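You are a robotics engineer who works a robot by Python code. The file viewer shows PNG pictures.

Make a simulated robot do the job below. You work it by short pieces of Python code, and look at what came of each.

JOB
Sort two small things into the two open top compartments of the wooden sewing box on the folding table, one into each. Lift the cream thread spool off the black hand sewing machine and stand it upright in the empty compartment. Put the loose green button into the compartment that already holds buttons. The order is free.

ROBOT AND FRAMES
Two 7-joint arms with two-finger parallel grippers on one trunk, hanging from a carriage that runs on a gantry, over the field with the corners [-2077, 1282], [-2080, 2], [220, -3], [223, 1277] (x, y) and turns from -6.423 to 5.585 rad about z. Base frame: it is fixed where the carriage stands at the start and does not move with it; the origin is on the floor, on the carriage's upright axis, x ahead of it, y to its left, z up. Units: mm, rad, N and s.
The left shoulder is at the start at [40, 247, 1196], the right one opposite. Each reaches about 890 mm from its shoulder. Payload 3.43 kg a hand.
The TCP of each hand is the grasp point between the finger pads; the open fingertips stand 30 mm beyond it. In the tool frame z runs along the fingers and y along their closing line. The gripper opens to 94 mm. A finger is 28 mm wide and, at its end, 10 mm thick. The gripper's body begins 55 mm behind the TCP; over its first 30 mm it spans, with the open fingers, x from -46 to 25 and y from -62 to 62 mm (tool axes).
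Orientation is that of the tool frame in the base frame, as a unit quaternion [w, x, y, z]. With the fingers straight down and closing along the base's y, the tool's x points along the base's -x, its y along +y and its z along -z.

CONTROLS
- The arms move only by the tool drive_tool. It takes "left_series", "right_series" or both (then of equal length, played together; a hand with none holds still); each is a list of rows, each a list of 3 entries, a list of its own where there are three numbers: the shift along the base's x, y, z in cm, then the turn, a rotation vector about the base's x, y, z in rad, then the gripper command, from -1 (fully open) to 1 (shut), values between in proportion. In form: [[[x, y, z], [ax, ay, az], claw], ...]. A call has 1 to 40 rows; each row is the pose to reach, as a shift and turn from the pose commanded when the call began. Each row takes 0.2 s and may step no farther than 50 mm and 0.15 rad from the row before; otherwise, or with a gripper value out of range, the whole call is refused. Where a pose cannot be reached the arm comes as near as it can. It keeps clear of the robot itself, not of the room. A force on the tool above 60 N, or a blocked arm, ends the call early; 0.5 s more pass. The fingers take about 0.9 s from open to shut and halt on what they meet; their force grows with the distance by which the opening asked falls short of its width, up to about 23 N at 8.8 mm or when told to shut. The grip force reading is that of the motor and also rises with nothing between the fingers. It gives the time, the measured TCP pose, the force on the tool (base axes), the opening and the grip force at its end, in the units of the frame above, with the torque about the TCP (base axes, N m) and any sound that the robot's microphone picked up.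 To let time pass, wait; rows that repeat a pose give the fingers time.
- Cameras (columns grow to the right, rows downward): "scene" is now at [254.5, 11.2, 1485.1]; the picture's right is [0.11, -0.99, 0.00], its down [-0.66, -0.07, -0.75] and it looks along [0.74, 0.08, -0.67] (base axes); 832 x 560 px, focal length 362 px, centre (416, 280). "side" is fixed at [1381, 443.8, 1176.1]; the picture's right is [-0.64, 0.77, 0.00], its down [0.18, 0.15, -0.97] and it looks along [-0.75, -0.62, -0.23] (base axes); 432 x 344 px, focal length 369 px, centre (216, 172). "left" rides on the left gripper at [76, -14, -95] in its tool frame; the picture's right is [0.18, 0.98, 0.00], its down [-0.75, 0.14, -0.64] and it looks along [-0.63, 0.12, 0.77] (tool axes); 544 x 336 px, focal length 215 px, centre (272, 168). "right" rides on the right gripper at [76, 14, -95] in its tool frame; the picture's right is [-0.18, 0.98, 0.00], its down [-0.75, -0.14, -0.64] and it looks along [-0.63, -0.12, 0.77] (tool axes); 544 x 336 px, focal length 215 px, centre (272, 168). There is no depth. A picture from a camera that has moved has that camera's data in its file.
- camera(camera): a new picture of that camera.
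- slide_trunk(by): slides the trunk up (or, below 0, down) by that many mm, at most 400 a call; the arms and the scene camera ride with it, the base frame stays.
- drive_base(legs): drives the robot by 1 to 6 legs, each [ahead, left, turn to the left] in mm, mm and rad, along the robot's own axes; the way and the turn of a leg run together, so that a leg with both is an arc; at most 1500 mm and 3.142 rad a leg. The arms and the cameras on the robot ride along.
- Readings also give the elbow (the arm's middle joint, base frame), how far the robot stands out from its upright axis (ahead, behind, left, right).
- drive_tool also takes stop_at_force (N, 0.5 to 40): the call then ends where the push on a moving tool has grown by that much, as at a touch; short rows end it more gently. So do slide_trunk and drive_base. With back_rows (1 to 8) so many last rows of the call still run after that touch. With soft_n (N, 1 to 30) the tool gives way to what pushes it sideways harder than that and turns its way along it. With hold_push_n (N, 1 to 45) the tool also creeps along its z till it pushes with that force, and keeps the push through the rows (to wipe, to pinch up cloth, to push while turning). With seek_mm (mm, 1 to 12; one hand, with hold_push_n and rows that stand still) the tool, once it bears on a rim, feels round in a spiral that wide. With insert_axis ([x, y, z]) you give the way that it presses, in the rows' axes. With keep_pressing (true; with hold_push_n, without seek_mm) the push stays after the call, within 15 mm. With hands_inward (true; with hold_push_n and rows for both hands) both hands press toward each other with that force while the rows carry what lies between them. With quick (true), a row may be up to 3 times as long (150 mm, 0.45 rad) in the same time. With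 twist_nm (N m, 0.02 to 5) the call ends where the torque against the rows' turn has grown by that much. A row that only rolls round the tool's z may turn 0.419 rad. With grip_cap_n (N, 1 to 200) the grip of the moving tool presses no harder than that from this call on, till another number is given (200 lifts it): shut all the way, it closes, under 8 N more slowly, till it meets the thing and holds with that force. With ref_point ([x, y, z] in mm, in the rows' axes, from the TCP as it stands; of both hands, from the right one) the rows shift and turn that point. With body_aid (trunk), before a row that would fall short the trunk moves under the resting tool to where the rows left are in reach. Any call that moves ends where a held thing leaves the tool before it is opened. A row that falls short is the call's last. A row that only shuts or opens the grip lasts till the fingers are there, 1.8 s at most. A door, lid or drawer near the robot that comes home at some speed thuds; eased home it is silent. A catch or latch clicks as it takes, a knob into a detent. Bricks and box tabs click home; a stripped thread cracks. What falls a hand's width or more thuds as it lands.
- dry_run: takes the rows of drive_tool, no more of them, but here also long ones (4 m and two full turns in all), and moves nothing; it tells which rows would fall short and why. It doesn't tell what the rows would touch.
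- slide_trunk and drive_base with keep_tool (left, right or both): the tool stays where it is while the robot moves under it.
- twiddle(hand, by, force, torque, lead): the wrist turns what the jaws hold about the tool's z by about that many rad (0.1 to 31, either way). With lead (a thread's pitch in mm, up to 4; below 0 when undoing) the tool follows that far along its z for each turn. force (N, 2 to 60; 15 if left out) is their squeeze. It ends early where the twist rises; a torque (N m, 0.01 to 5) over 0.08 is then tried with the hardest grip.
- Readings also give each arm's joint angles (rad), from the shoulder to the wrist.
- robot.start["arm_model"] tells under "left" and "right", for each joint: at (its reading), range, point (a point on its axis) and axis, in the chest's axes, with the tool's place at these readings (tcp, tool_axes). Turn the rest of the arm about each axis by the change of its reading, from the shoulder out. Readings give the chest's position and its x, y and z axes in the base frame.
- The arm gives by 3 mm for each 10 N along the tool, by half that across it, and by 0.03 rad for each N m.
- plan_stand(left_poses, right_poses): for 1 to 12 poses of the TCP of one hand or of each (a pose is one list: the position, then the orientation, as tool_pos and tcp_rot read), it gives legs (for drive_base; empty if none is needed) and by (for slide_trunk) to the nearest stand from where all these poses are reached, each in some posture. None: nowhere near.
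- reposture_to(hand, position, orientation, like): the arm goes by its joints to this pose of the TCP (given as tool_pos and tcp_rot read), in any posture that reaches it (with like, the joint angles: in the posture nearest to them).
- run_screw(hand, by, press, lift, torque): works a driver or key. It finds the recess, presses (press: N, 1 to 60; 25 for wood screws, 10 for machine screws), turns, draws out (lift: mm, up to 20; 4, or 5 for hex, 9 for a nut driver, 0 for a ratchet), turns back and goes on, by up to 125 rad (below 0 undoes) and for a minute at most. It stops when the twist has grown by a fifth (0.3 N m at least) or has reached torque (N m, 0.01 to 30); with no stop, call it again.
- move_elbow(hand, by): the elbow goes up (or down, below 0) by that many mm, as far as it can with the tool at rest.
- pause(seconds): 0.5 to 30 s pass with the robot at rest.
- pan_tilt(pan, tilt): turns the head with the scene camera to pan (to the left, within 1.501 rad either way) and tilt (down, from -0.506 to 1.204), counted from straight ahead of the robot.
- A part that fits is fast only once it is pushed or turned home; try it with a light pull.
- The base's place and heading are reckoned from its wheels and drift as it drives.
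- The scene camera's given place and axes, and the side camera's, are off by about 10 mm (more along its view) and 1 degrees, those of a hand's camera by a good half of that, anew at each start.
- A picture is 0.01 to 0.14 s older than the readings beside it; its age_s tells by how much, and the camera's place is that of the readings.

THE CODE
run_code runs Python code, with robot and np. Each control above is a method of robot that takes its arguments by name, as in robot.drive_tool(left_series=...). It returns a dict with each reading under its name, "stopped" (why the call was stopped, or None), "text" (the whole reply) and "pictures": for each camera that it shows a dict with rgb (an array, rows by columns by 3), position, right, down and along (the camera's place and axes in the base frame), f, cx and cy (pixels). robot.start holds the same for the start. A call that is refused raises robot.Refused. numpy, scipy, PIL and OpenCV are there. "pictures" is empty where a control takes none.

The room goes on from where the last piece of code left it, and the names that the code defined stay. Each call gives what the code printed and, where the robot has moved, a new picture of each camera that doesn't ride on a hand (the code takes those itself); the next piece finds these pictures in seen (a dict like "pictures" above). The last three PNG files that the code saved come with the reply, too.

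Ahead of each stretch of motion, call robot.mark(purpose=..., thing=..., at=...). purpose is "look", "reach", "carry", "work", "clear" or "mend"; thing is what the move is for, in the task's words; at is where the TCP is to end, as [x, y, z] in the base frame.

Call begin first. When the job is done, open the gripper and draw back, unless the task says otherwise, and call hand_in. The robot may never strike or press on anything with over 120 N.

Request:
begin()

```text
The code runs in /workdir/runs/start0.
clock: 0.0
left_tool_pos: [510.1, 102.6, 1293.4]
left_tcp_rot: [0.0, 0.0, 1.0, 0.0]
left_wrist_force: [0.9, 0.2, -0.7]
left_torque: [0.0, 0.0, 0.01]
left_finger_gap: 93.9
left_gripper_force: 0.1
left_joint angles: [2.637, -0.075, -2.498, 1.143, -1.459, 1.33, 2.292]
left_elbow: [226.4, 204.8, 1480.4]
right_tool_pos: [417.0, -263.0, 1165.5]
right_tcp_rot: [0.0, 0.0, 1.0, 0.0]
right_wrist_force: [-0.2, 0.1, 0.8]
right_torque: [0.0, 0.01, -0.04]
right_finger_gap: 93.9
right_gripper_force: 0.0
right_joint angles: [-0.328, 2.531, 0.649, 2.012, -1.169, 0.822, 2.676]
right_elbow: [155.8, -426.9, 1463.3]
trunk travel left (down, up): [-589.0, 192.0]
robot x, y, heading: [0.4, 3.1, 0.004]
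stands out: [565.0, 94.0, 310.0, 506.0]
chest position: [0.3, 0.1, 1196.8]
chest axes: [[1.0, 0.0, 0.0], [0.0, 1.0, 0.0], [0.0, 0.0, 1.0]]
head pan, tilt: [0.108, 0.728]
at 0 s; pictures: scene, side
```

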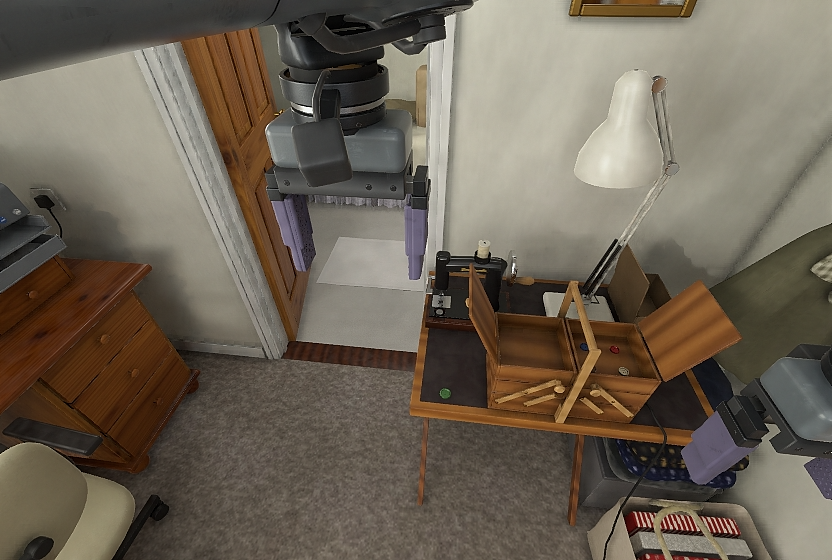

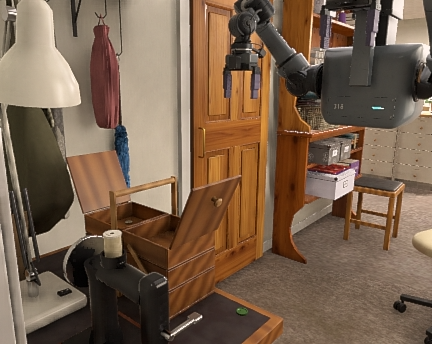

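```python
import numpy as np, cv2
from PIL import Image
S=robot.start
print(S.keys())
P=S['pictures']
for k,v in P.items():
    print(k,{a:b for a,b in v.items() if a!='rgb'})
def crop(p,box,s,name):
    im=Image.fromarray(p['rgb']).crop(box)
    im=im.resize((im.width*s,im.height*s),Image.BICUBIC); im.save(name)
crop(P['scene'],(400,200,760,460),4,'a.png')
crop(P['side'],(0,130,300,344),4,'b.png')
L0=robot.camera(camera='left'); R0=robot.camera(camera='right')
print(L0['text'])
l=L0['pictures']['left']; r=R0['pictures']['right']
Image.fromarray(np.vstack([l['rgb'],r['rgb']])).resize((1088,1344),Image.BICUBIC).save('c.png')
print(S['arm_model'])
```

```text
dict_keys(['stopped', 'text', 'clock', 'left_tool_pos', 'left_tcp_rot', 'left_wrist_force', 'left_torque', 'left_finger_gap', 'left_gripper_force', 'left_joint angles', 'left_elbow', 'right_tool_pos', 'right_tcp_rot', 'right_wrist_force', 'right_torque', 'right_finger_gap', 'right_gripper_force', 'right_joint angles', 'right_elbow', 'trunk travel left (down, up)', 'robot x, y, heading', 'stands out', 'chest position', 'chest axes', 'head pan, tilt', 'pictures', 'arm_model'])
scene {'position': array([ 254.5,   11.2, 1485.1]), 'right': array([ 0.1082, -0.9941,  0.    ]), 'down': array([-0.6616, -0.072 , -0.7464]), 'along': array([ 0.742 ,  0.0807, -0.6655]), 'f': 362.3, 'cx': 416.0, 'cy': 280.0, 'age_s': 0.042}
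right {'position': array([ 340.6, -248.4, 1262.1]), 'right': array([ 1.831e-01,  9.830e-01, -4.000e-04]), 'down': array([ 0.7528, -0.1399,  0.6433]), 'along': array([ 0.6324, -0.1181, -0.7656]), 'f': 215.4, 'cx': 272.0, 'cy': 168.0, 'age_s': 0.03}
left {'position': array([ 435.5,   87.5, 1388.5]), 'right': array([-1.830e-01,  9.831e-01,  6.000e-04]), 'down': array([0.7535, 0.1398, 0.6424]), 'along': array([ 0.6314,  0.1179, -0.7664]), 'f': 215.4, 'cx': 272.0, 'cy': 168.0, 'age_s': 0.047}
side {'position': array([1381. ,  443.8, 1176.1]), 'right': array([-0.6356,  0.772 ,  0.    ]), 'down': array([ 0.1772,  0.1459, -0.9733]), 'along': array([-0.7514, -0.6186, -0.2295]), 'f': 369.4, 'cx': 216.0, 'cy': 172.0, 'age_s': 0.03}
taken
{'left': {'at': [2.63667, -0.07505, -2.49809, 1.14319, -1.45979, 1.32924, 2.29197], 'range': [[-1.15192, 2.96706], [-0.40143, 2.56563], [-2.56563, 2.56563], [0.03491, 2.51327], [-1.46608, 1.46608], [-2.00713, 2.00713], [-3.00197, 3.00197]], 'point': [[40.0, 173.2, 0.0], [40.0, 246.2, 0.0], [89.0, 238.6, 88.7], [224.7, 202.0, 282.4], [460.9, 44.8, 305.3], [511.0, 101.7, 286.6], [511.1, 101.7, 231.6]], 'axis': [[0.0, -1.0, 0.0], [-0.8752, 0.0, 0.4838], [-0.4824, 0.075, -0.8727], [0.5542, 0.7977, -0.2377], [-0.1577, -0.1798, -0.971], [-0.751, 0.6604, -0.0003], [-0.0002, 0.0002, 1.0]], 'slides': [False, False, False, False, False, False, False], 'tcp': [511.1, 101.7, 96.6], 'tool_axes': [[-1.0, 0.0, -0.0002], [0.0, 1.0, -0.0002], [0.0002, -0.0002, -1.0]]}, 'right': {'at': [-0.32742, 2.5309, 0.65014, 2.01202, -1.16902, 0.82222, 2.67524], 'range': [[-1.15192, 2.96706], [-0.40143, 2.56563], [-2.56563, 2.56563], [0.03491, 2.51327], [-1.46608, 1.46608], [-2.00713, 2.00713], [-3.00197, 3.00197]], 'point': [[40.0, -173.2, 0.0], [40.0, -246.2, 0.0], [66.8, -304.5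, 78.9], [156.3, -424.9, 265.1], [365.0, -238.3, 212.8], [416.1, -264.0, 159.6], [416.1, -264.0, 104.6]], 'axis': [[0.0, -1.0, 0.0], [-0.9469, 0.0, 0.3216], [0.2635, -0.5734, 0.7757], [-0.4263, 0.6522, 0.6269], [0.6078, -0.3067, 0.7325], [0.4499, 0.8931, 0.0006], [0.0, 0.0007, -1.0]], 'slides': [False, False, False, False, False, False, False], 'tcp': [416.1, -263.9, -30.4], 'tool_axes': [[-1.0, 0.0003, 0.0], [0.0003, 1.0, 0.0007], [0.0, 0.0007, -1.0]]}}
at 0 s; pictures: a.png, b.png, c.png
```

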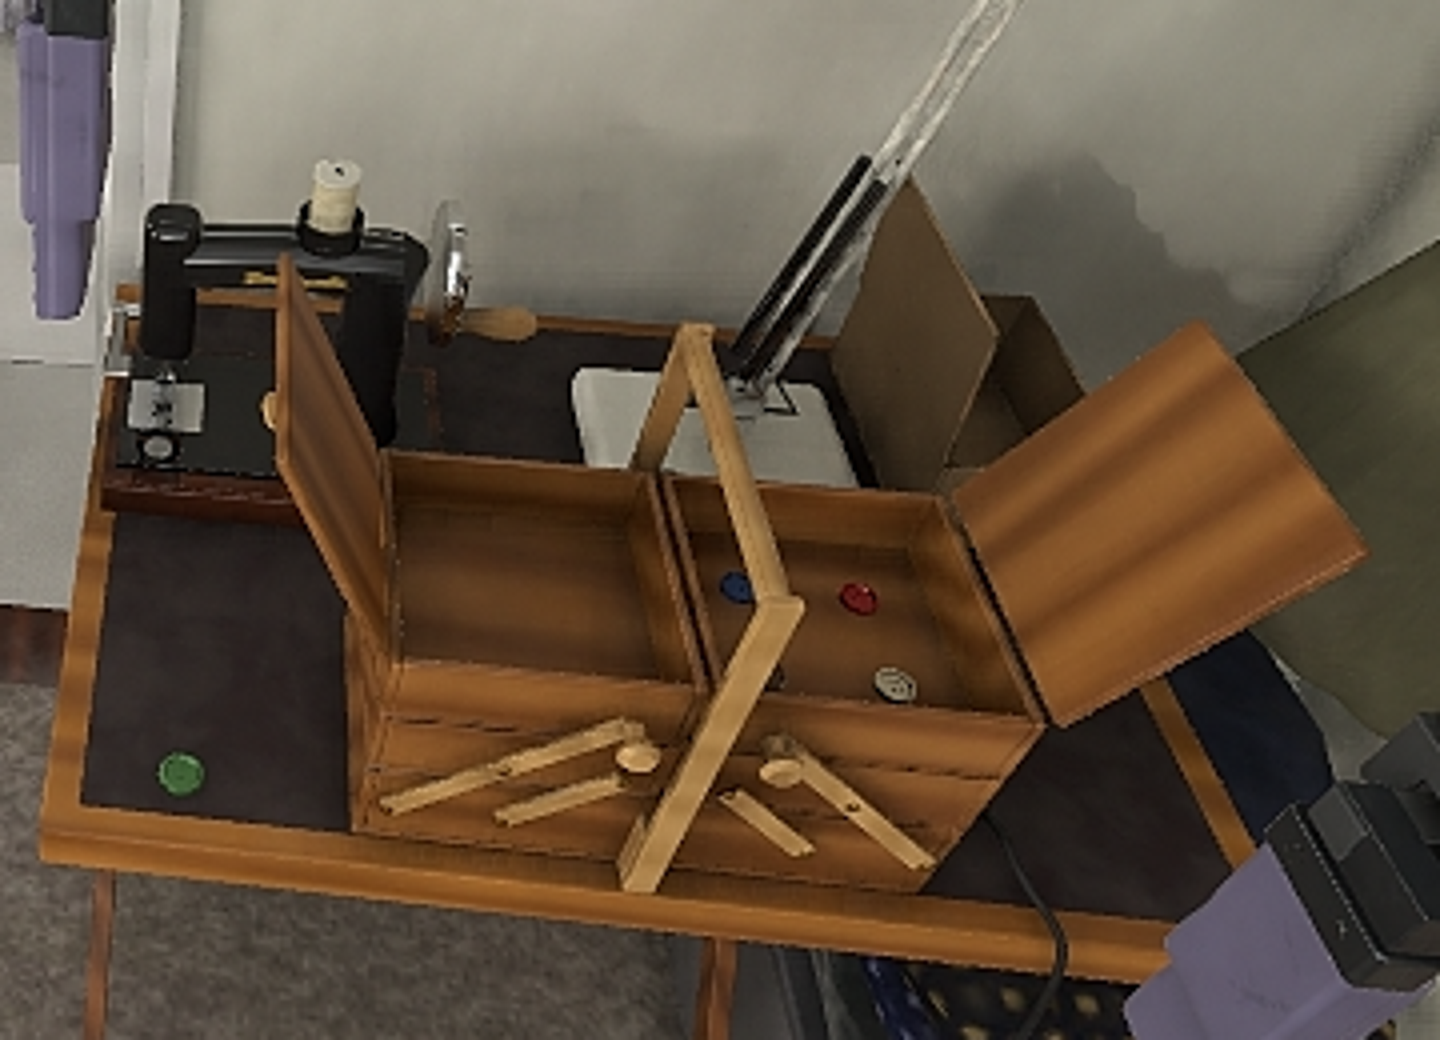

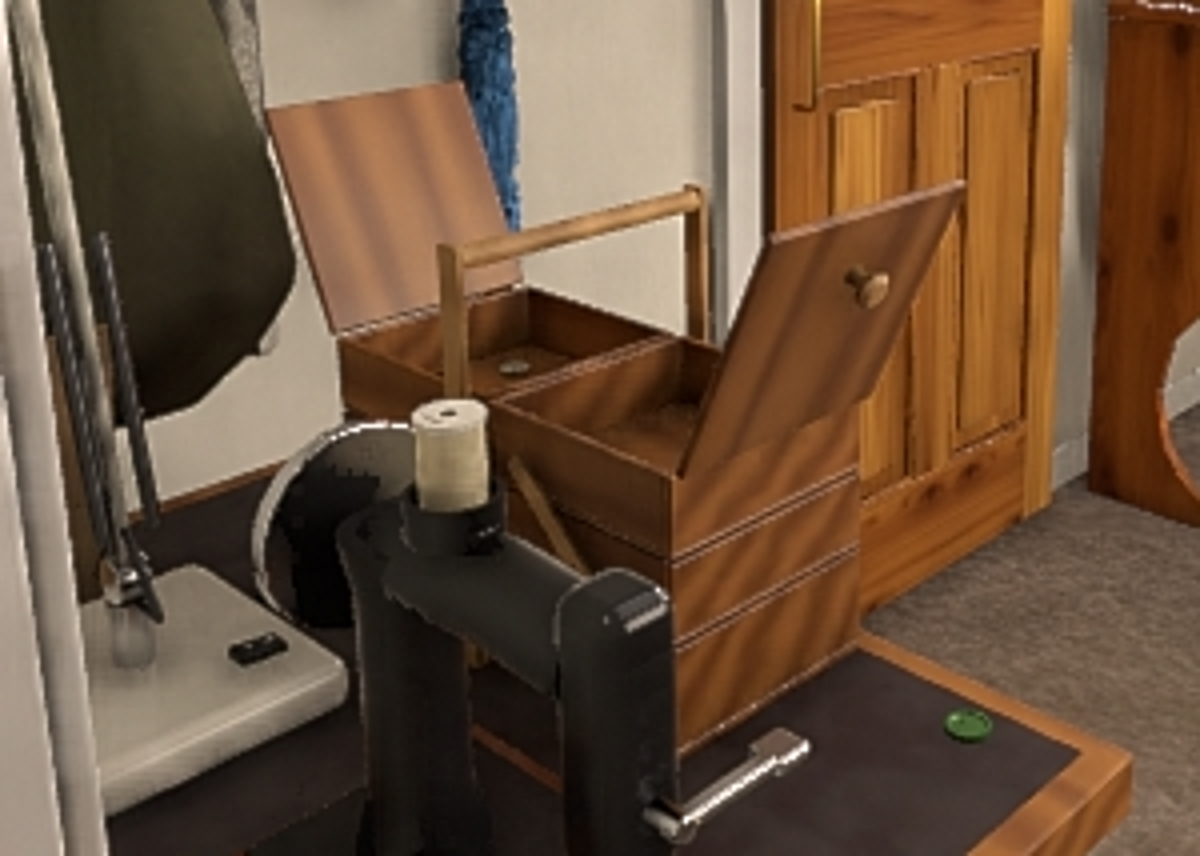

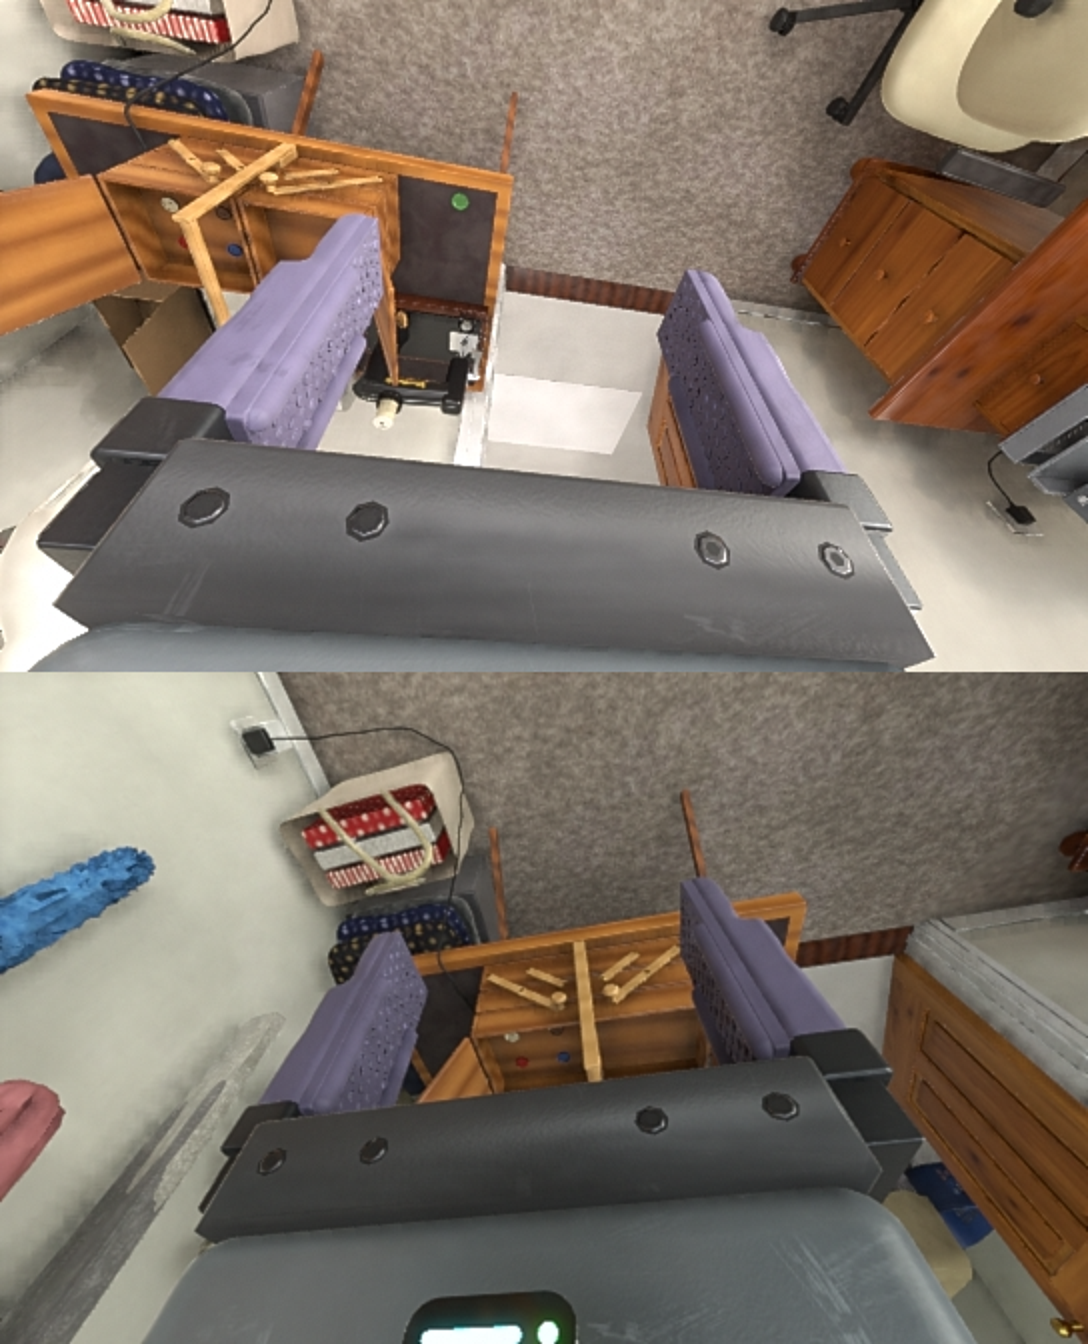

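```python
crop(l,(0,30,280,230),5,'a.png')
crop(r,(190,95,420,225),6,'b.png')
crop(P['scene'],(540,40,760,330),4,'c.png')
def ray(p,u,v):
    d=p['along']+p['right']*(u-p['cx'])/p['f']+p['down']*(v-p['cy'])/p['f']
    return np.array(p['position'],float),d/np.linalg.norm(d)
def proj(p,X):
    d=np.asarray(X,float)-p['position']
    z=d@p['along']
    return np.array([p['cx']+p['f']*(d@p['right'])/z,p['cy']+p['f']*(d@p['down'])/z]).T
def tri(obs):
    A=np.zeros((3,3));b=np.zeros(3)
    for p,u,v in obs:
        o,d=ray(p,u,v);M=np.eye(3)-np.outer(d,d);A+=M;b+=M@o
    X=np.linalg.solve(A,b)
    return X,[np.round(proj(p,X)-[u,v],1) for p,u,v in obs]
def onz(p,u,v,z):
    o,d=ray(p,u,v);return o+d*(z-o[2])/d[2]
sc=P['scene'];sd=P['side']
A=lambda x,y:(sc,400+x/4,200+y/4)
B=lambda x,y:(sd,x/4,130+y/4)
print('button',tri([A(181,773),B(968,724),(l,230,100.7)]))
print('spool',tri([A(338,172),B(450,411),(l,191.5,211)]))
```

```text
button (array([754.05639746,  -1.84976756, 662.71804395]), [array([-2.8, -0.9]), array([-2.7, -0.8]), array([-0.3, -1.5])])
spool (array([1037.08841148,  -75.10207481,  930.88915452]), [array([-3. , -0.6]), array([-2.3, -1.5]), array([-1.3, -1.6])])
at 0 s; pictures: a.png, b.png, c.png
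```

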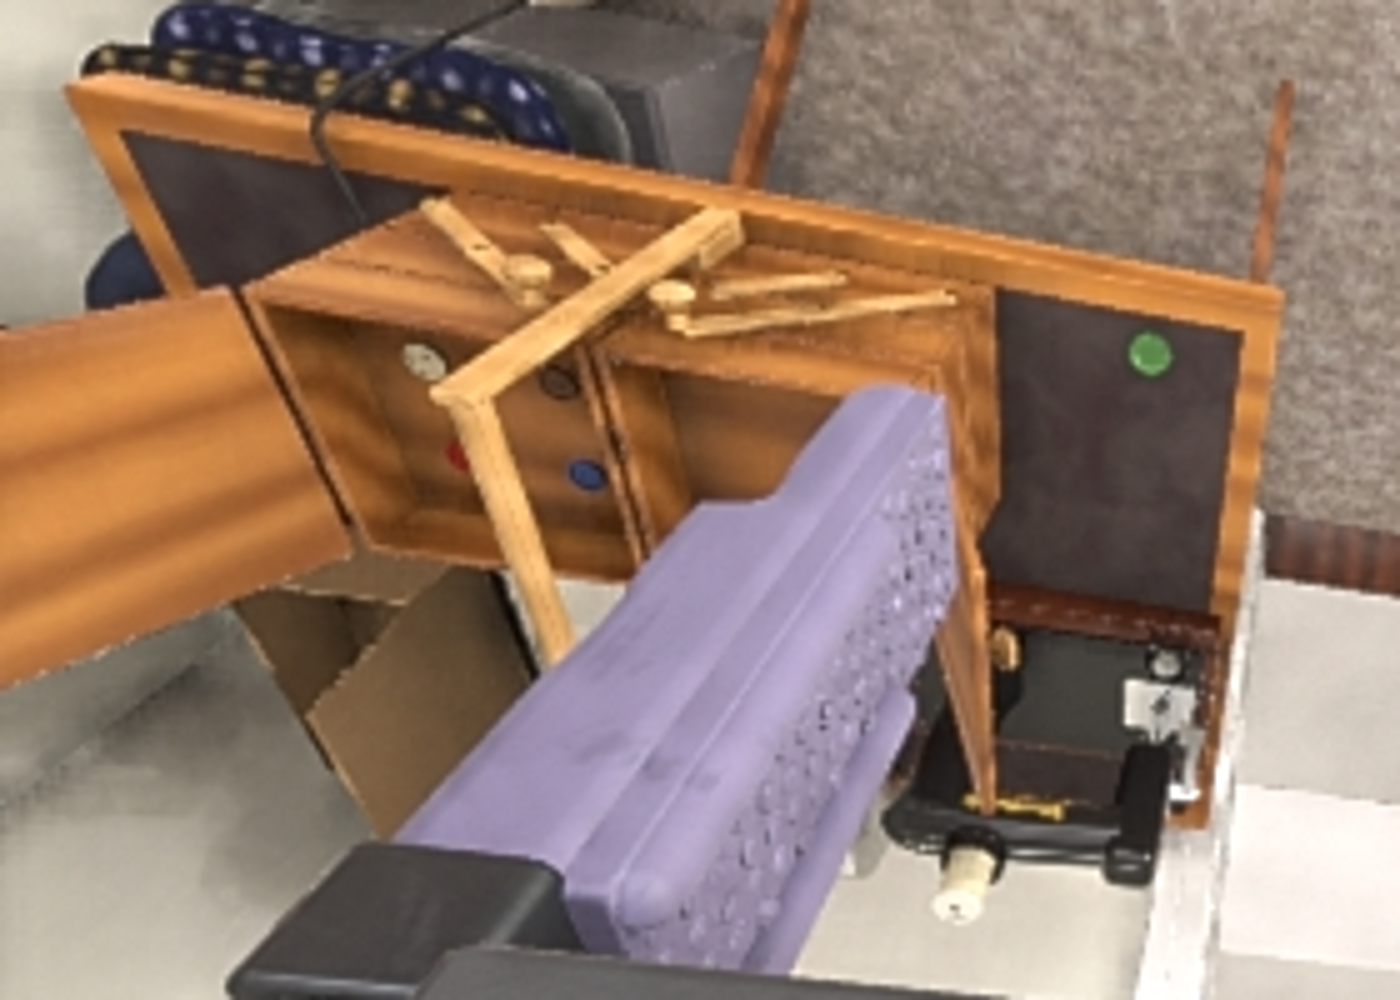

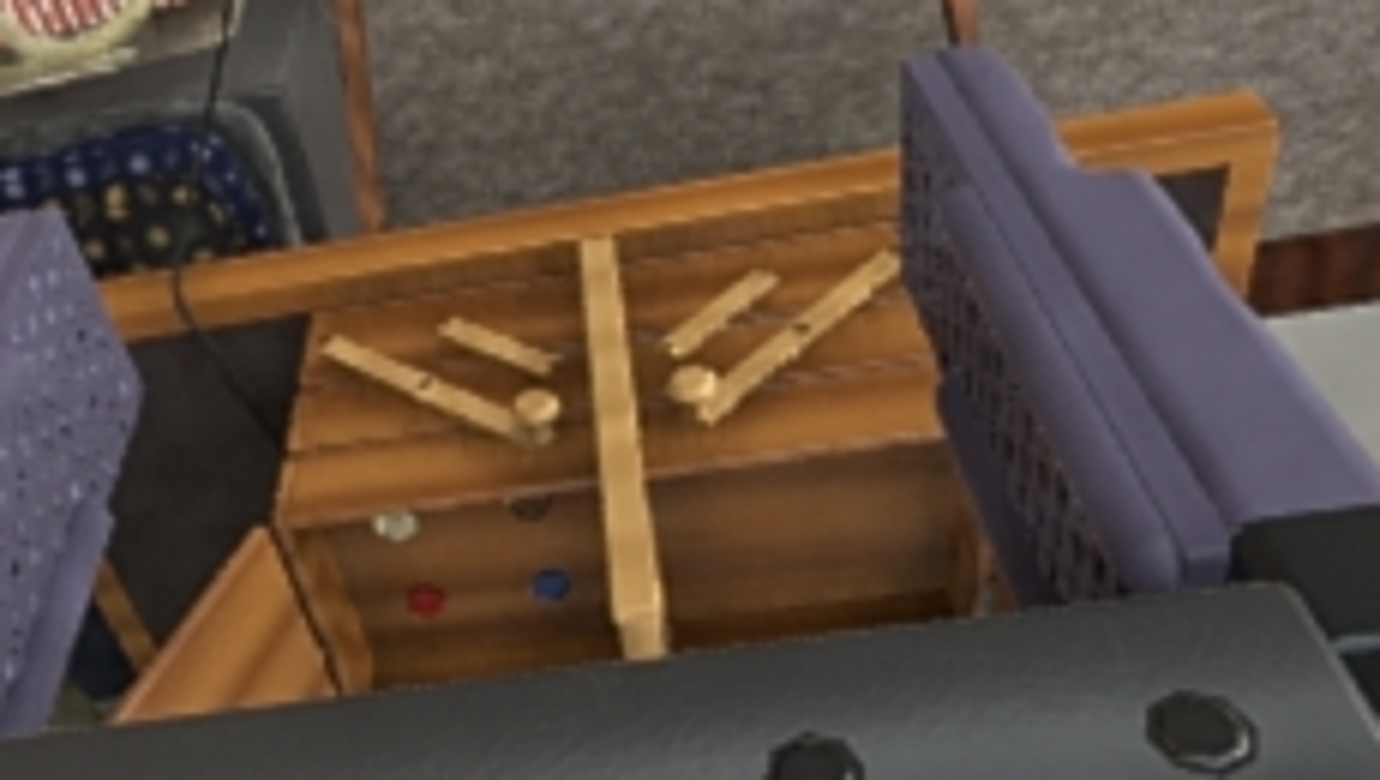

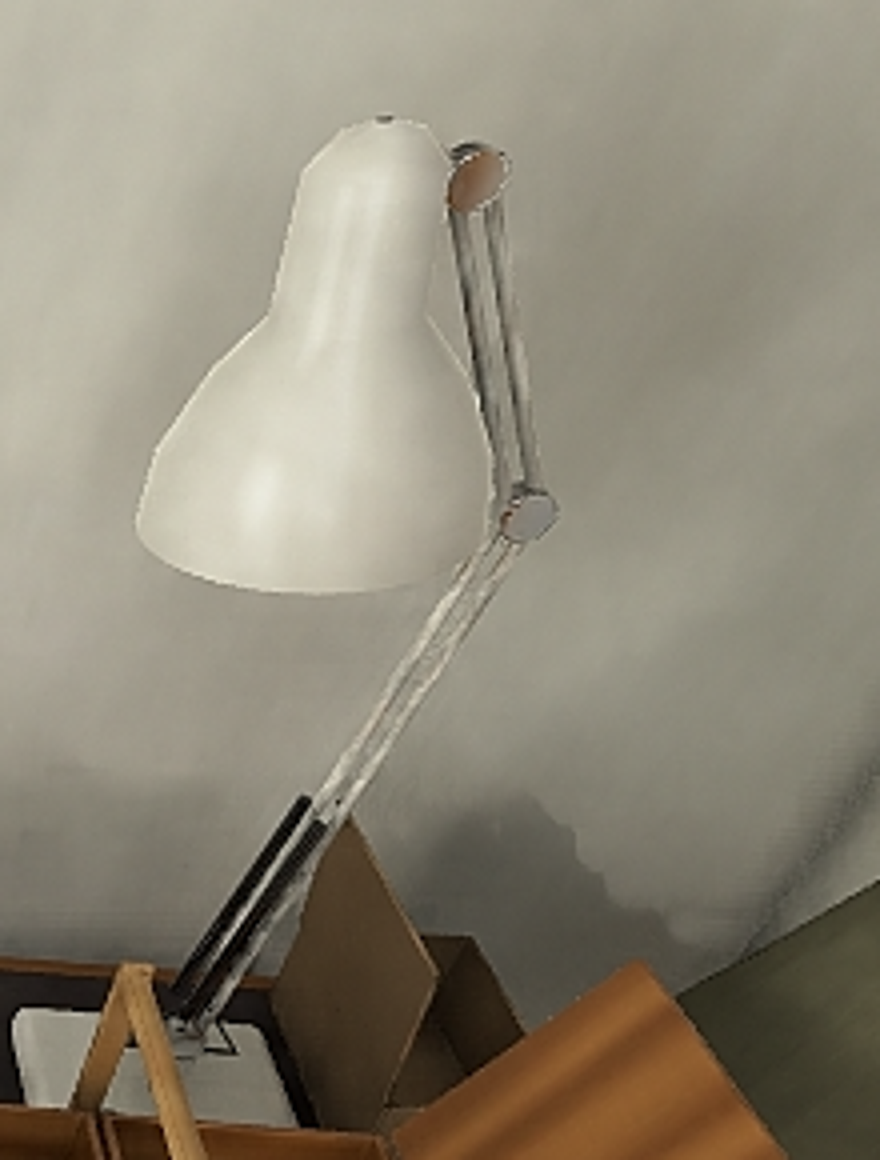

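```python
from scipy.optimize import least_squares
from scipy.spatial.transform import Rotation as Rot
pics={'sc0':(sc,'scene'),'sd0':(sd,'side'),'l0':(l,'left'),'r0':(r,'right')}
A=lambda x,y:('sc0',400+x/4,200+y/4)
B=lambda x,y:('sd0',x/4,130+y/4)
Lc=lambda x,y:('l0',x/5,30+y/5)
Rc=lambda x,y:('r0',190+x/6,95+y/6)
pts={
'green':[A(181,773),B(968,724),Lc(1150,354)],
'spooltop':[A(338,172),B(450,411),Lc(956,909)],
'inset':[A(80,804),B(1081,749),Lc(1243,333),Rc(1229,165)],
'blue':[A(737,587),Lc(587,474),Rc(550,585)],
'red':[A(858,598),Rc(426,600)],
'white':[A(895,685),Lc(423,361),B(514,367),Rc(394,523)],
'lidLF':[A(279,460),B(963,182),Lc(980,570)],
'lidLB':[A(286,255),B(772,235),Lc(990,812)],
'lidRF':[A(1366,547),B(461,82)],
'lidRB':[A(1199,321),B(266,110)],
'hF':[A(780,603),B(696,187),Lc(462,395),Rc(637,612)],
'hB':[A(696,329),B(450,246)],
'boxLB':[A(385,451),B(675,480)],
'boxLFbot':[A(352,830),B(861,635),Lc(995,287)],
'boxRF':[A(1042,722),B(527,286),Lc(245,297),Rc(277,525)],
'boxRB':[A(940,495),B(338,338),Lc(362,545)],
'knobL':[A(636,757),Lc(672,293),Rc(692,383)],
'knobR':[A(780,772),Lc(527,268),Rc(537,405)],
'midB':[A(655,473),B(492,401)],
'midF':[A(712,688),B(676,337),Lc(590,347)],
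'lever':[A(125,312),B(780,741)],
}
cams=['scene','side','left','right']
def corr(p,c):
    M=np.array([p['right'],p['down'],p['along']]).T
    M2=M@Rot.from_rotvec(c[3:]).as_matrix()
    q=dict(p);q['position']=p['position']+M@c[:3];q['right'],q['down'],q['along']=M2.T
    return q
def bundle(pts,skip=(),extra=None,verbose=True):
    names=[n for n in pts if n not in skip]
    X0=[tri([(pics[k][0],u,v) for k,u,v in pts[n]])[0] for n in names]
    sig={'scene':[6,6,10,.011,.011,.011],'side':[6,6,10,.011,.011,.011],'left':[3.5,3.5,5,.007,.007,.007],'right':[3.5,3.5,5,.007,.007,.007]}
    def f(x):
        C={c:x[6*i:6*i+6] for i,c in enumerate(cams)}
        Q={k:corr(p,C[c]) for k,(p,c) in pics.items()}
        X=x[24:].reshape(-1,3);res=[]
        for n,Xi in zip(names,X):
            for k,u,v in pts[n]: res+=list((proj(Q[k],Xi)-[u,v])/0.6)
        for c in cams: res+=list(C[c]/sig[c])
        if extra: res+=list(extra(dict(zip(names,X)),Q,C))
        return np.array(res)
    s=least_squares(f,np.r_[np.zeros(24),np.ravel(X0)],loss='soft_l1',x_scale='jac')
    C={c:s.x[6*i:6*i+6] for i,c in enumerate(cams)}
    Q={k:corr(p,C[c]) for k,(p,c) in pics.items()}
    X=dict(zip(names,s.x[24:].reshape(-1,3)))
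    sdv=np.sqrt(np.diag(np.linalg.inv(s.jac.T@s.jac)))[24:].reshape(-1,3)
    if verbose:
        for c in cams: print(c,np.round(C[c][:3],1),np.round(C[c][3:],4))
        for n,e in zip(names,sdv): print(n,np.round(X[n],1),'+-',np.round(e,1),[round(float(np.linalg.norm(proj(Q[k],X[n])-[u,v])),1) for k,u,v in pts[n]])
    return C,Q,X
C,Q,X=bundle(pts,skip=['lever'])
# lamp
print('lamp shade rim centre',tri([(Q['sc0'],540+315/4,40+510/4),(Q['sd0'],37,103)]))
print('lamp left edge',tri([(Q['sc0'],540+136/4,40+520/4),(Q['sd0'],50,104)]))
crop(sd,(60,215,160,295),12,'a.png');crop(sc,(455,228,525,288),16,'b.png');crop(sd,(0,0,432,344),3,'c.png')
```

```text
scene [-5.2  3.7  3.9] [ 0.0083 -0.0094 -0.0035]
side [-2.3  0.2 -0.1] [ 0.0046 -0.0026 -0.011 ]
left [-0.3 -1.   2.1] [0.0024 0.005  0.0026]
right [-0.4  2.  -5.6] [-0.0043 -0.0026  0.0005]
green [753.9   4.6 669. ] +- [5.4 4.4 7.2] [0.1, 0.1, 0.1]
spooltop [1040.6  -67.9  931.8] +- [6.1 4.2 5.1] [0.3, 0.2, 0.1]
inset [727.8  65.1 665.9] +- [5.2 4.4 7.1] [0.2, 0.1, 0.3, 0.1]
blue [ 834.5 -311.4  798.1] +- [7.  5.5 8.2] [0.1, 0.1, 0.2]
red [ 832.4 -378.1  800.1] +- [ 9.2  6.7 10.4] [0.0, 0.1]
white [ 774.9 -382.5  798.1] +- [5.7 5.6 7.3] [0.2, 0.1, 0.1, 0.3]
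lidLF [728.8 -27.1 983.2] +- [4.7 3.3 4.9] [0.3, 0.1, 0.3]
lidLB [883.2 -28.6 984.2] +- [5.2 3.6 4.6] [0.5, 0.1, 0.5]
lidRF [ 728.  -497.6  986. ] +- [5.6 6.4 6.4] [0.3, 0.6]
lidRB [ 882.7 -498.6  983.6] +- [6.2 6.2 6.3] [0.3, 0.4]
hF [ 709.2 -262.1  936.7] +- [4.9 4.2 5.7] [0.0, 0.5, 0.5, 0.4]
hB [ 902.7 -263.8  937.1] +- [5.8 4.6 5.7] [0.4, 0.4]
boxLB [ 883.4 -101.8  835.7] +- [5.8 4.6 6. ] [1.0, 0.8]
boxLFbot [725.2 -99.5 672.8] +- [5.4 4.5 7.5] [0.1, 0.4, 0.5]
boxRF [ 729.3 -425.1  838.9] +- [5.5 5.9 7.1] [0.5, 0.1, 0.7, 0.4]
boxRB [ 883.4 -426.7  838.3] +- [6.3 6.  7. ] [0.6, 0.2, 0.9]
knobL [ 701.  -227.1  814.5] +- [5.4 4.4 7.2] [0.4, 0.4, 0.1]
knobR [ 699.6 -297.2  816.1] +- [5.5 4.9 7.4] [0.2, 0.4, 0.2]
midB [ 882.2 -262.   837.7] +- [5.9 4.9 6.4] [0.5, 0.5]
midF [ 729.7 -263.7  837.4] +- [5.3 4.6 6.7] [0.7, 0.4, 0.5]
lamp shade rim centre (array([1032.3738102 , -321.68982549, 1145.7138589 ]), [array([-1.2,  2.8]), array([-1.4, -2.8])])
lamp left edge (array([1044.2671647 , -237.17798344, 1139.4355499 ]), [array([ 0.5, -1.1]), array([0.7, 1.2])])
at 0 s; pictures: a.png, b.png, c.png
```

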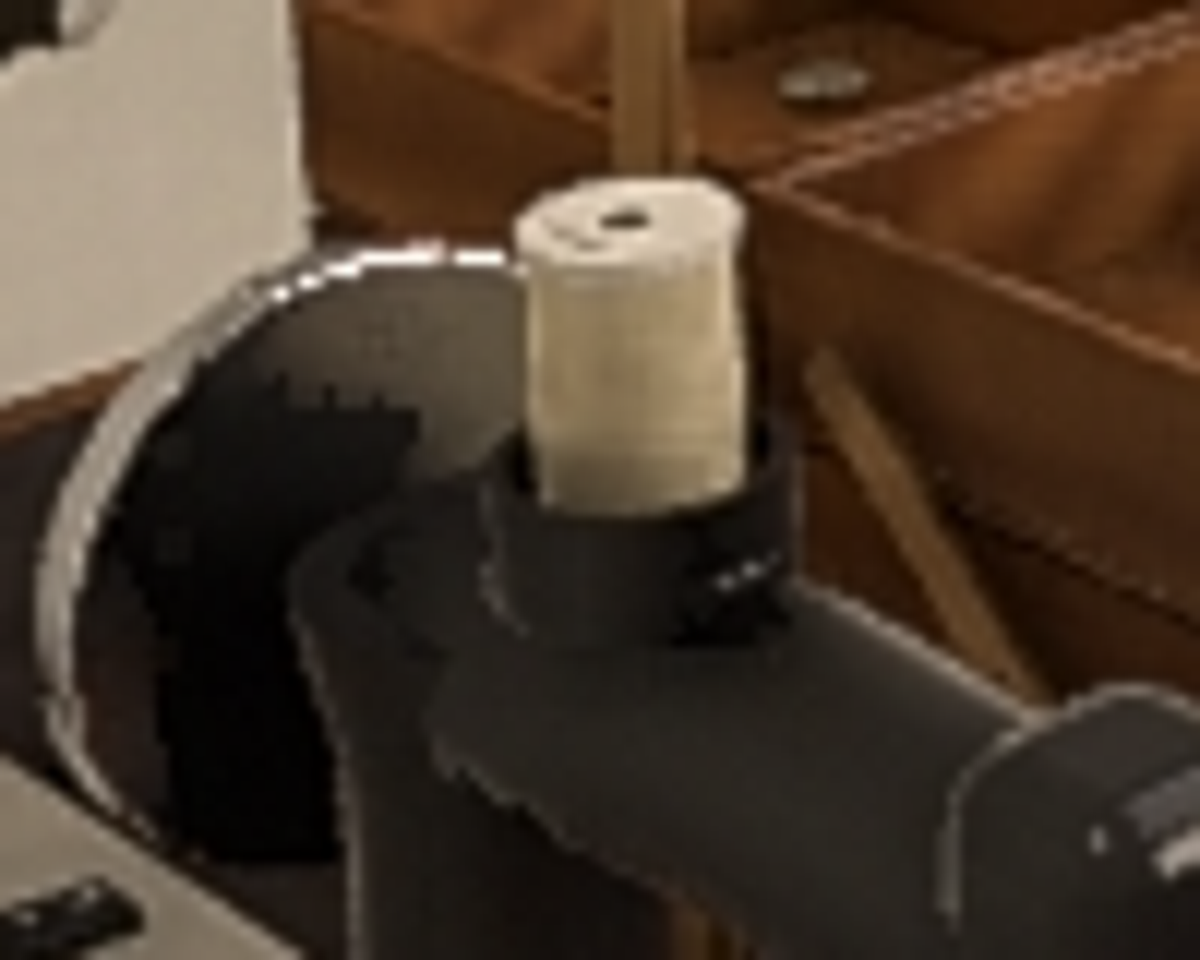

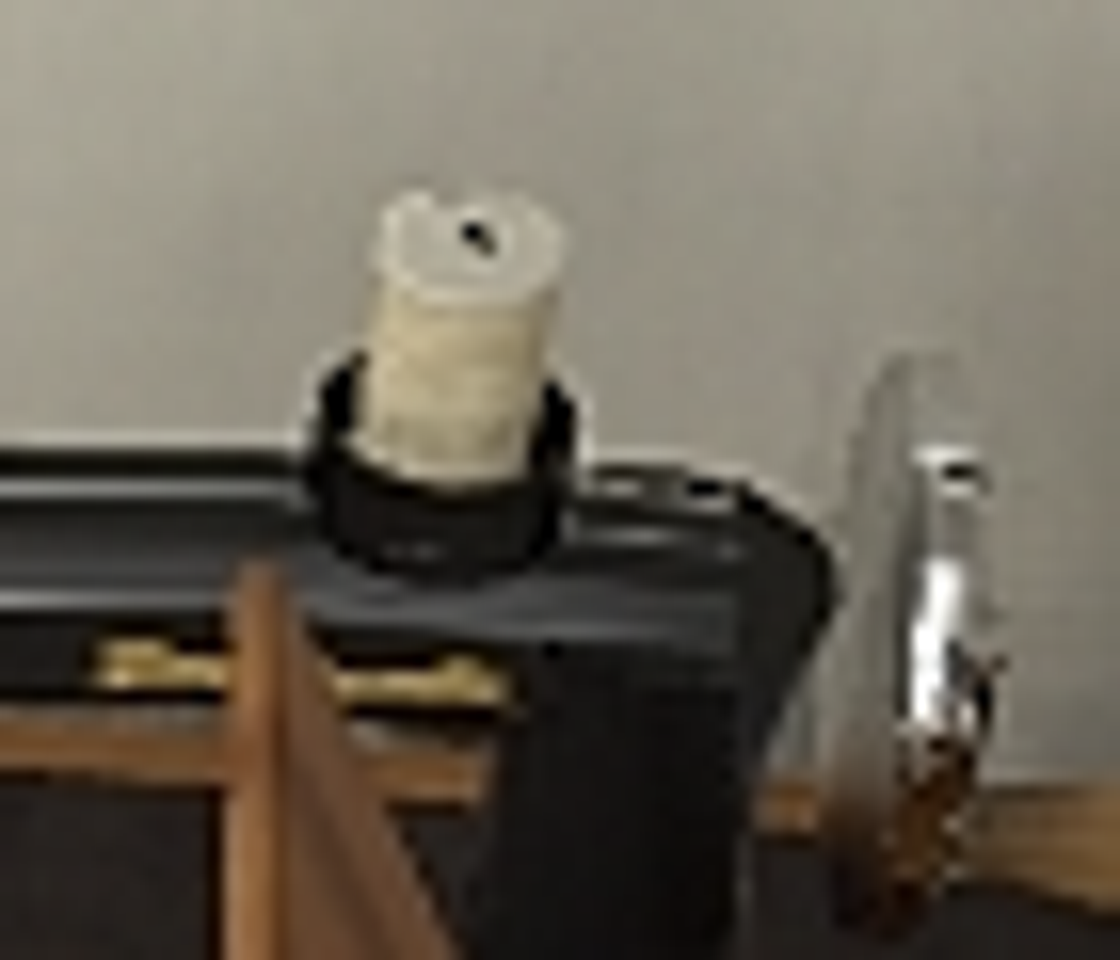

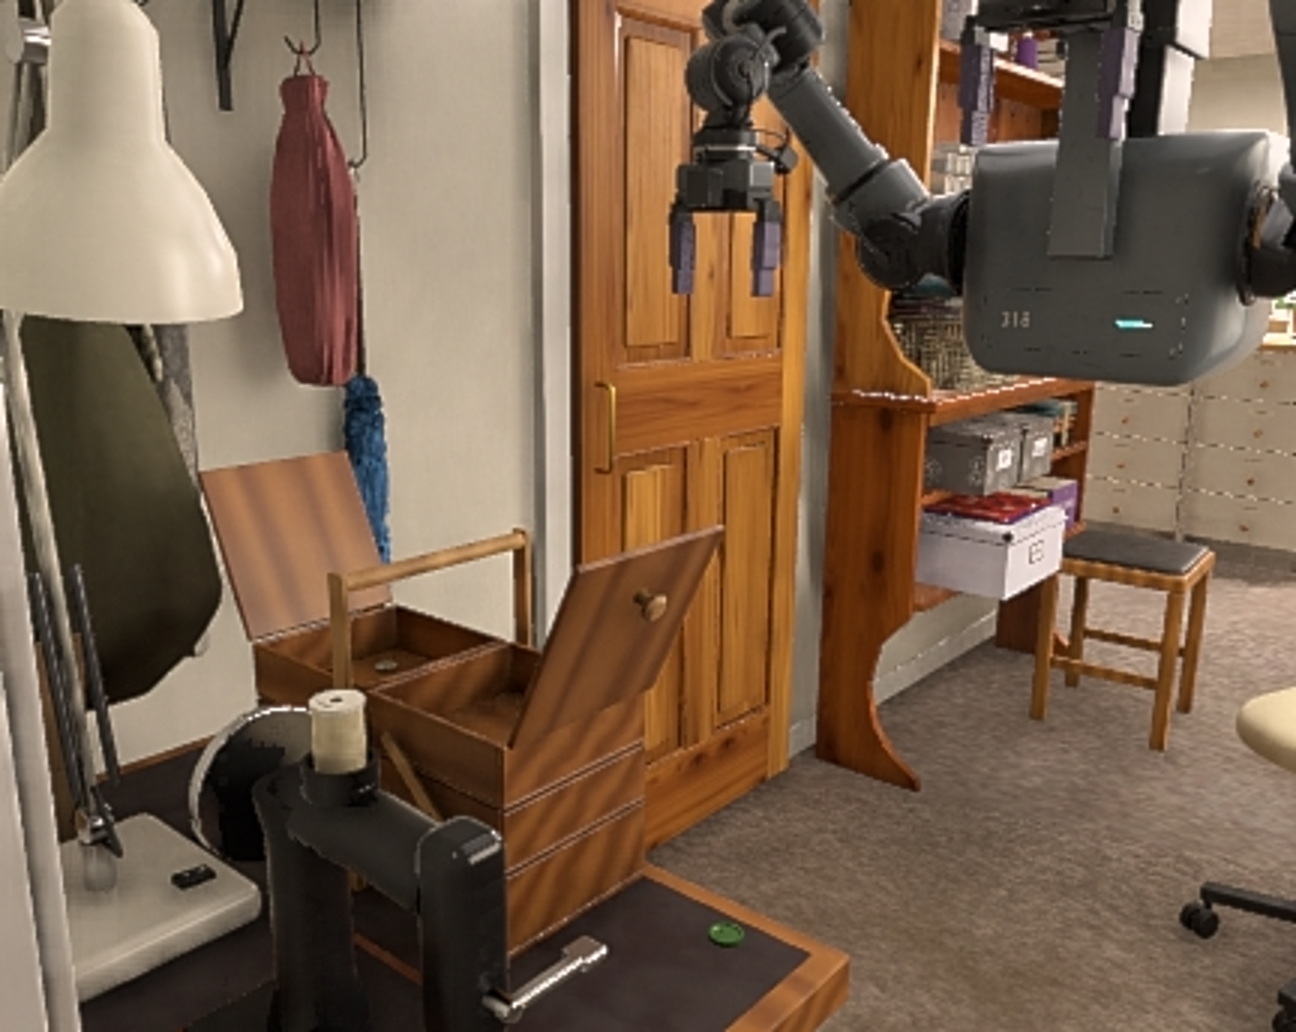

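```python
for n,(u,v) in {'door foot':(790,765),'door foot2':(700,812),'shelf foot':(918,790),'shelf back':(820,755),'stool':(1038,718),'stool2':(1158,748),'chair wheel':(1200,935)}.items():
    print(n,np.round(onz(Q['sd0'],u/3,v/3,0)))
print('wall front',np.round(onz(Q['sc0'],283,358,0)),np.round(onz(Q['sc0'],200,352,0)),'desk',np.round(onz(Q['sc0'],140,470,0)),'chair',np.round(onz(Q['sc0'],160,515,0)),np.round(onz(Q['sc0'],130,500,480)))
def Rtool(tilt=0,yaw=0,roll=0):
    return Rot.from_euler('z',yaw)*Rot.from_euler('x',roll)*Rot.from_euler('y',-tilt)*Rot.from_quat([0,1,0,0])
def quat(R):
    q=R.as_quat();return [float(q[3]),float(q[0]),float(q[1]),float(q[2])]
print(Rtool(0.5).as_matrix().round(2))
for t in (0,0.25,0.4,0.55):
    poses=[[754,5,697]+quat(Rtool(0)),[806,-350,830]+quat(Rtool(0)),[1041,-68,925]+quat(Rtool(t)),[1041,-68,1030]+quat(Rtool(t)),[810,-168,845]+quat(Rtool(t))]
    try:
        o=robot.plan_stand(left_poses=poses);print(t,o['text'] if o else o)
    except Exception as e: print(t,e)
```

```text
door foot [-729. -856.    0.]
door foot2 [-403. -879.    0.]
shelf foot [-812. -564.    0.]
shelf back [-824. -831.    0.]
stool [-1402.  -510.     0.]
stool2 [-1416.  -211.     0.]
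chair wheel [-628.   80.    0.]
wall front [1269.  809.    0.] [1256. 1242.    0.] desk [ 696. 1154.   -0.] chair [563. 978.   0.] [484. 761. 480.]
[[-0.88  0.    0.48]
 [ 0.    1.    0.  ]
 [-0.48  0.   -0.88]]
0 legs: [[220.3, -0.4, 0.0], [0.0, 0.0, -1.571]]
by: 0.0
0.25 legs: [[220.3, -0.4, 0.0], [0.0, 0.0, -1.047]]
by: -100.0
0.4 legs: [[220.3, -0.4, 0.0], [0.0, 0.0, -1.047]]
by: -100.0
0.55 legs: [[220.3, -0.4, 0.0], [0.0, 0.0, -1.047]]
by: 0.0
at 0 s; pictures: scene, side
```

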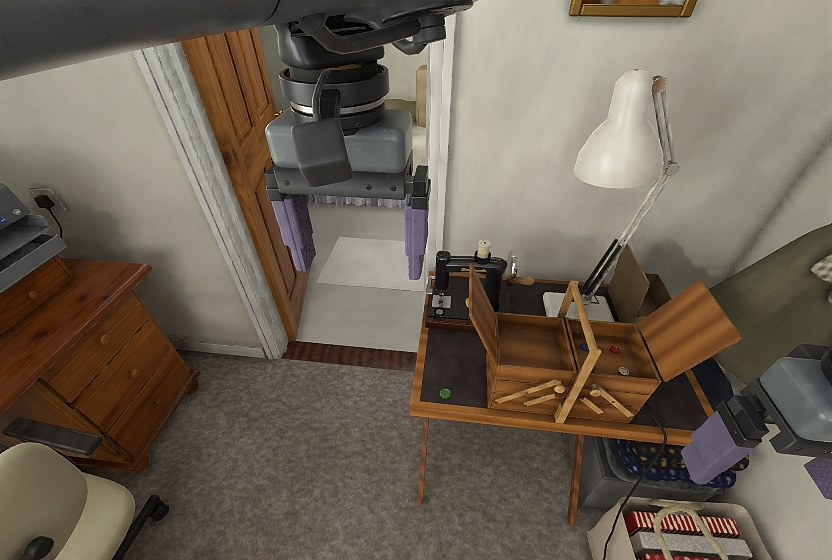

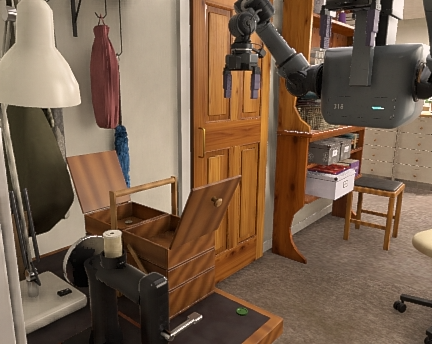

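```python
AM=S['arm_model']
def fk(hand,q,base=(0,0,0,1196.8)):
    m=AM[hand];R=np.eye(3);t=np.zeros(3);ptsj=[]
    for i in range(7):
        p=np.array(m['point'][i]);a=np.array(m['axis'][i]);a/=np.linalg.norm(a)
        ptsj.append(R@p+t)
        th=q[i]-m['at'][i];K=np.array([[0,-a[2],a[1]],[a[2],0,-a[0]],[-a[1],a[0],0]])
        Ri=np.eye(3)+np.sin(th)*K+(1-np.cos(th))*K@K
        t=R@(p-Ri@p)+t;R=R@Ri
    tcp=R@np.array(m['tcp'])+t;Rt=R@np.array(m['tool_axes']).T
    c,s=np.cos(base[2]),np.sin(base[2]);Rb=np.array([[c,-s,0],[s,c,0],[0,0,1]]);tb=np.array([base[0],base[1],base[3]])
    return Rb@tcp+tb,Rb@Rt,np.array(ptsj)@Rb.T+tb
def ik(hand,pos,R,base,q0,w=1.0):
    rg=np.array(AM[hand]['range']);q0=np.clip(q0,rg[:,0]+1e-3,rg[:,1]-1e-3)
    Rm=R.as_matrix()
    def f(q):
        t,Rt,_=fk(hand,q,base)
        return np.r_[t-pos,200*Rot.from_matrix(Rt@Rm.T).as_rotvec(),w*(q-q0)]
    s=least_squares(f,q0,bounds=(rg[:,0],rg[:,1]),max_nfev=60)
    return s.x,np.linalg.norm(s.fun[:6])
qL=np.array(AM['left']['at'])
J=fk('left',qL)[2];print(np.linalg.norm(J[3]-J[1]),np.linalg.norm(J[5]-J[3]),np.linalg.norm(J[4]-J[3]))
rng=np.random.default_rng(0);rg=np.array(AM['left']['range'])
np.set_printoptions(suppress=True,linewidth=160)
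base=(215,3,-1.05,1100)
for n,pos,t in [('button',[754,5,697],0),('drop',[806,-350,830],0),('spool',[1041,-68,925],.35),('place',[810,-168,845],.35)]:
    print(n);k=0
    for i in range(14):
        q0=qL if i==0 else rng.uniform(rg[:,0],rg[:,1])
        q,e=ik('left',np.array(pos,float),Rtool(t),base,q0)
        if e<2:
            J=fk('left',q,base)[2];print(i,q.round(2),'elb',J[3].round(),'j5',J[4].round(),'wr',J[5].round())
```

```text
340.31968794061845 303.38988117602076 284.6518751036079
button
0 [ 2.13  1.73 -2.56  2.11 -1.24 -0.29  3.  ] elb [ 733.  272. 1059.] j5 [776.   8. 962.] wr [754.   5. 887.]
2 [ 2.13  0.43  2.57  2.17  0.28 -0.07 -2.77] elb [ 718.  -64. 1238.] j5 [759.   3. 965.] wr [754.   5. 887.]
3 [ 2.13  0.43  2.57  2.17  0.28 -0.07 -2.77] elb [ 718.  -64. 1238.] j5 [759.   3. 965.] wr [754.   5. 887.]
4 [ 1.93  1.69 -2.38  2.11 -1.19 -0.27  3.  ] elb [ 737.  269. 1072.] j5 [775.   9. 962.] wr [754.   6. 887.]
6 [-0.68  2.2  -0.37  2.17 -0.37 -0.07 -3.  ] elb [ 762.  106. 1231.] j5 [760.   4. 965.] wr [754.   5. 887.]
7 [-0.68  2.2  -0.37  2.17 -0.37 -0.07 -3.  ] elb [ 762.  106. 1231.] j5 [760.   4. 965.] wr [754.   5. 887.]
10 [ 1.29 -0.22  1.79  2.08  1.47 -0.38 -2.4 ] elb [ 572. -210.  999.] j5 [775. -14. 960.] wr [754.   5. 887.]
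11 [ 2.01  1.7  -2.46  2.11 -1.21 -0.27  3.  ] elb [ 736.  270. 1067.] j5 [775.   8. 962.] wr [754.   5. 887.]
13 [ 1.96  1.7  -2.41  2.11 -1.2  -0.27  3.  ] elb [ 737.  269. 1070.] j5 [775.   9. 962.] wr [754.   6. 887.]
drop
2 [ 1.75 -0.3   1.94  1.17  1.34  0.28 -1.39] elb [ 548. -231. 1148.] j5 [ 810. -329. 1095.] wr [ 806. -350. 1020.]
3 [ 1.96 -0.2   2.38  1.29  0.96  0.56 -1.63] elb [ 566. -210. 1208.] j5 [ 804. -309. 1086.] wr [ 806. -350. 1020.]
5 [ 1.91  0.57 -2.29  1.24 -1.15  0.44 -3.  ] elb [ 732.  -78. 1181.] j5 [ 773. -345. 1091.] wr [ 806. -350. 1020.]
13 [ 2.05 -0.13  2.57  1.34  0.73  0.65 -1.78] elb [ 580. -194. 1231.] j5 [ 797. -304. 1082.] wr [ 806. -350. 1020.]
spool
0 [ 2.45  1.21 -2.57  1.32 -1.32 -0.    2.62] elb [ 771.  154. 1187.] j5 [ 949.  -68. 1177.] wr [ 976.  -68. 1103.]
1 [-0.72  1.91  0.63  1.31 -1.34 -0.02  2.61] elb [ 773.  155. 1182.] j5 [ 951.  -67. 1177.] wr [ 976.  -68. 1103.]
3 [-1.01  1.84  1.07  1.27 -1.47 -0.17  2.54] elb [ 779.  157. 1150.] j5 [ 960.  -61. 1179.] wr [ 976.  -68. 1103.]
4 [-0.69  1.92  0.58  1.32 -1.32 -0.01  2.62] elb [ 772.  154. 1186.] j5 [ 949.  -68. 1177.] wr [ 976.  -68. 1103.]
5 [ 2.14  1.3  -2.07  1.27 -1.47 -0.17  2.54] elb [ 779.  157. 1150.] j5 [ 960.  -61. 1179.] wr [ 976.  -68. 1103.]
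6 [ 0.55  0.67  0.37  1.5   0.45 -1.99  0.02] elb [718.  62. 895.] j5 [ 920.  -67. 1049.] wr [ 976.  -68. 1104.]
7 [ 0.58  0.58  0.53  1.52  0.02 -1.97  0.3 ] elb [707.  38. 885.] j5 [ 922.  -47. 1051.] wr [ 976.  -68. 1104.]
8 [ 0.7   0.48  0.73  1.48 -0.59 -2.01  0.69] elb [702.  -2. 893.] j5 [ 936.  -23. 1054.] wr [ 976.  -68. 1103.]
9 [ 2.14  1.3  -2.07  1.27 -1.47 -0.17  2.54] elb [ 778.  157. 1150.] j5 [ 960.  -61. 1179.] wr [ 976.  -68. 1103.]
12 [ 2.14  1.3  -2.07  1.27 -1.47 -0.17  2.54] elb [ 778.  157. 1150.] j5 [ 960.  -61. 1179.] wr [ 976.  -68. 1103.]
place
2 [ 2.17 -0.4   2.34  2.09  0.57  0.07 -2.13] elb [ 489. -205. 1263.] j5 [ 716. -163. 1096.] wr [ 745. -168. 1023.]
7 [-0.62  2.57  0.08  2.08 -0.73  0.04 -2.61] elb [ 702.   16. 1314.] j5 [ 716. -167. 1096.] wr [ 745. -168. 1023.]
13 [ 2.32  0.99 -2.57  2.04 -1.23 -0.13 -2.77] elb [ 768.   84. 1218.] j5 [ 727. -171. 1099.] wr [ 745. -168. 1023.]
at 0 s; pictures: none, as the robot has not moved
```

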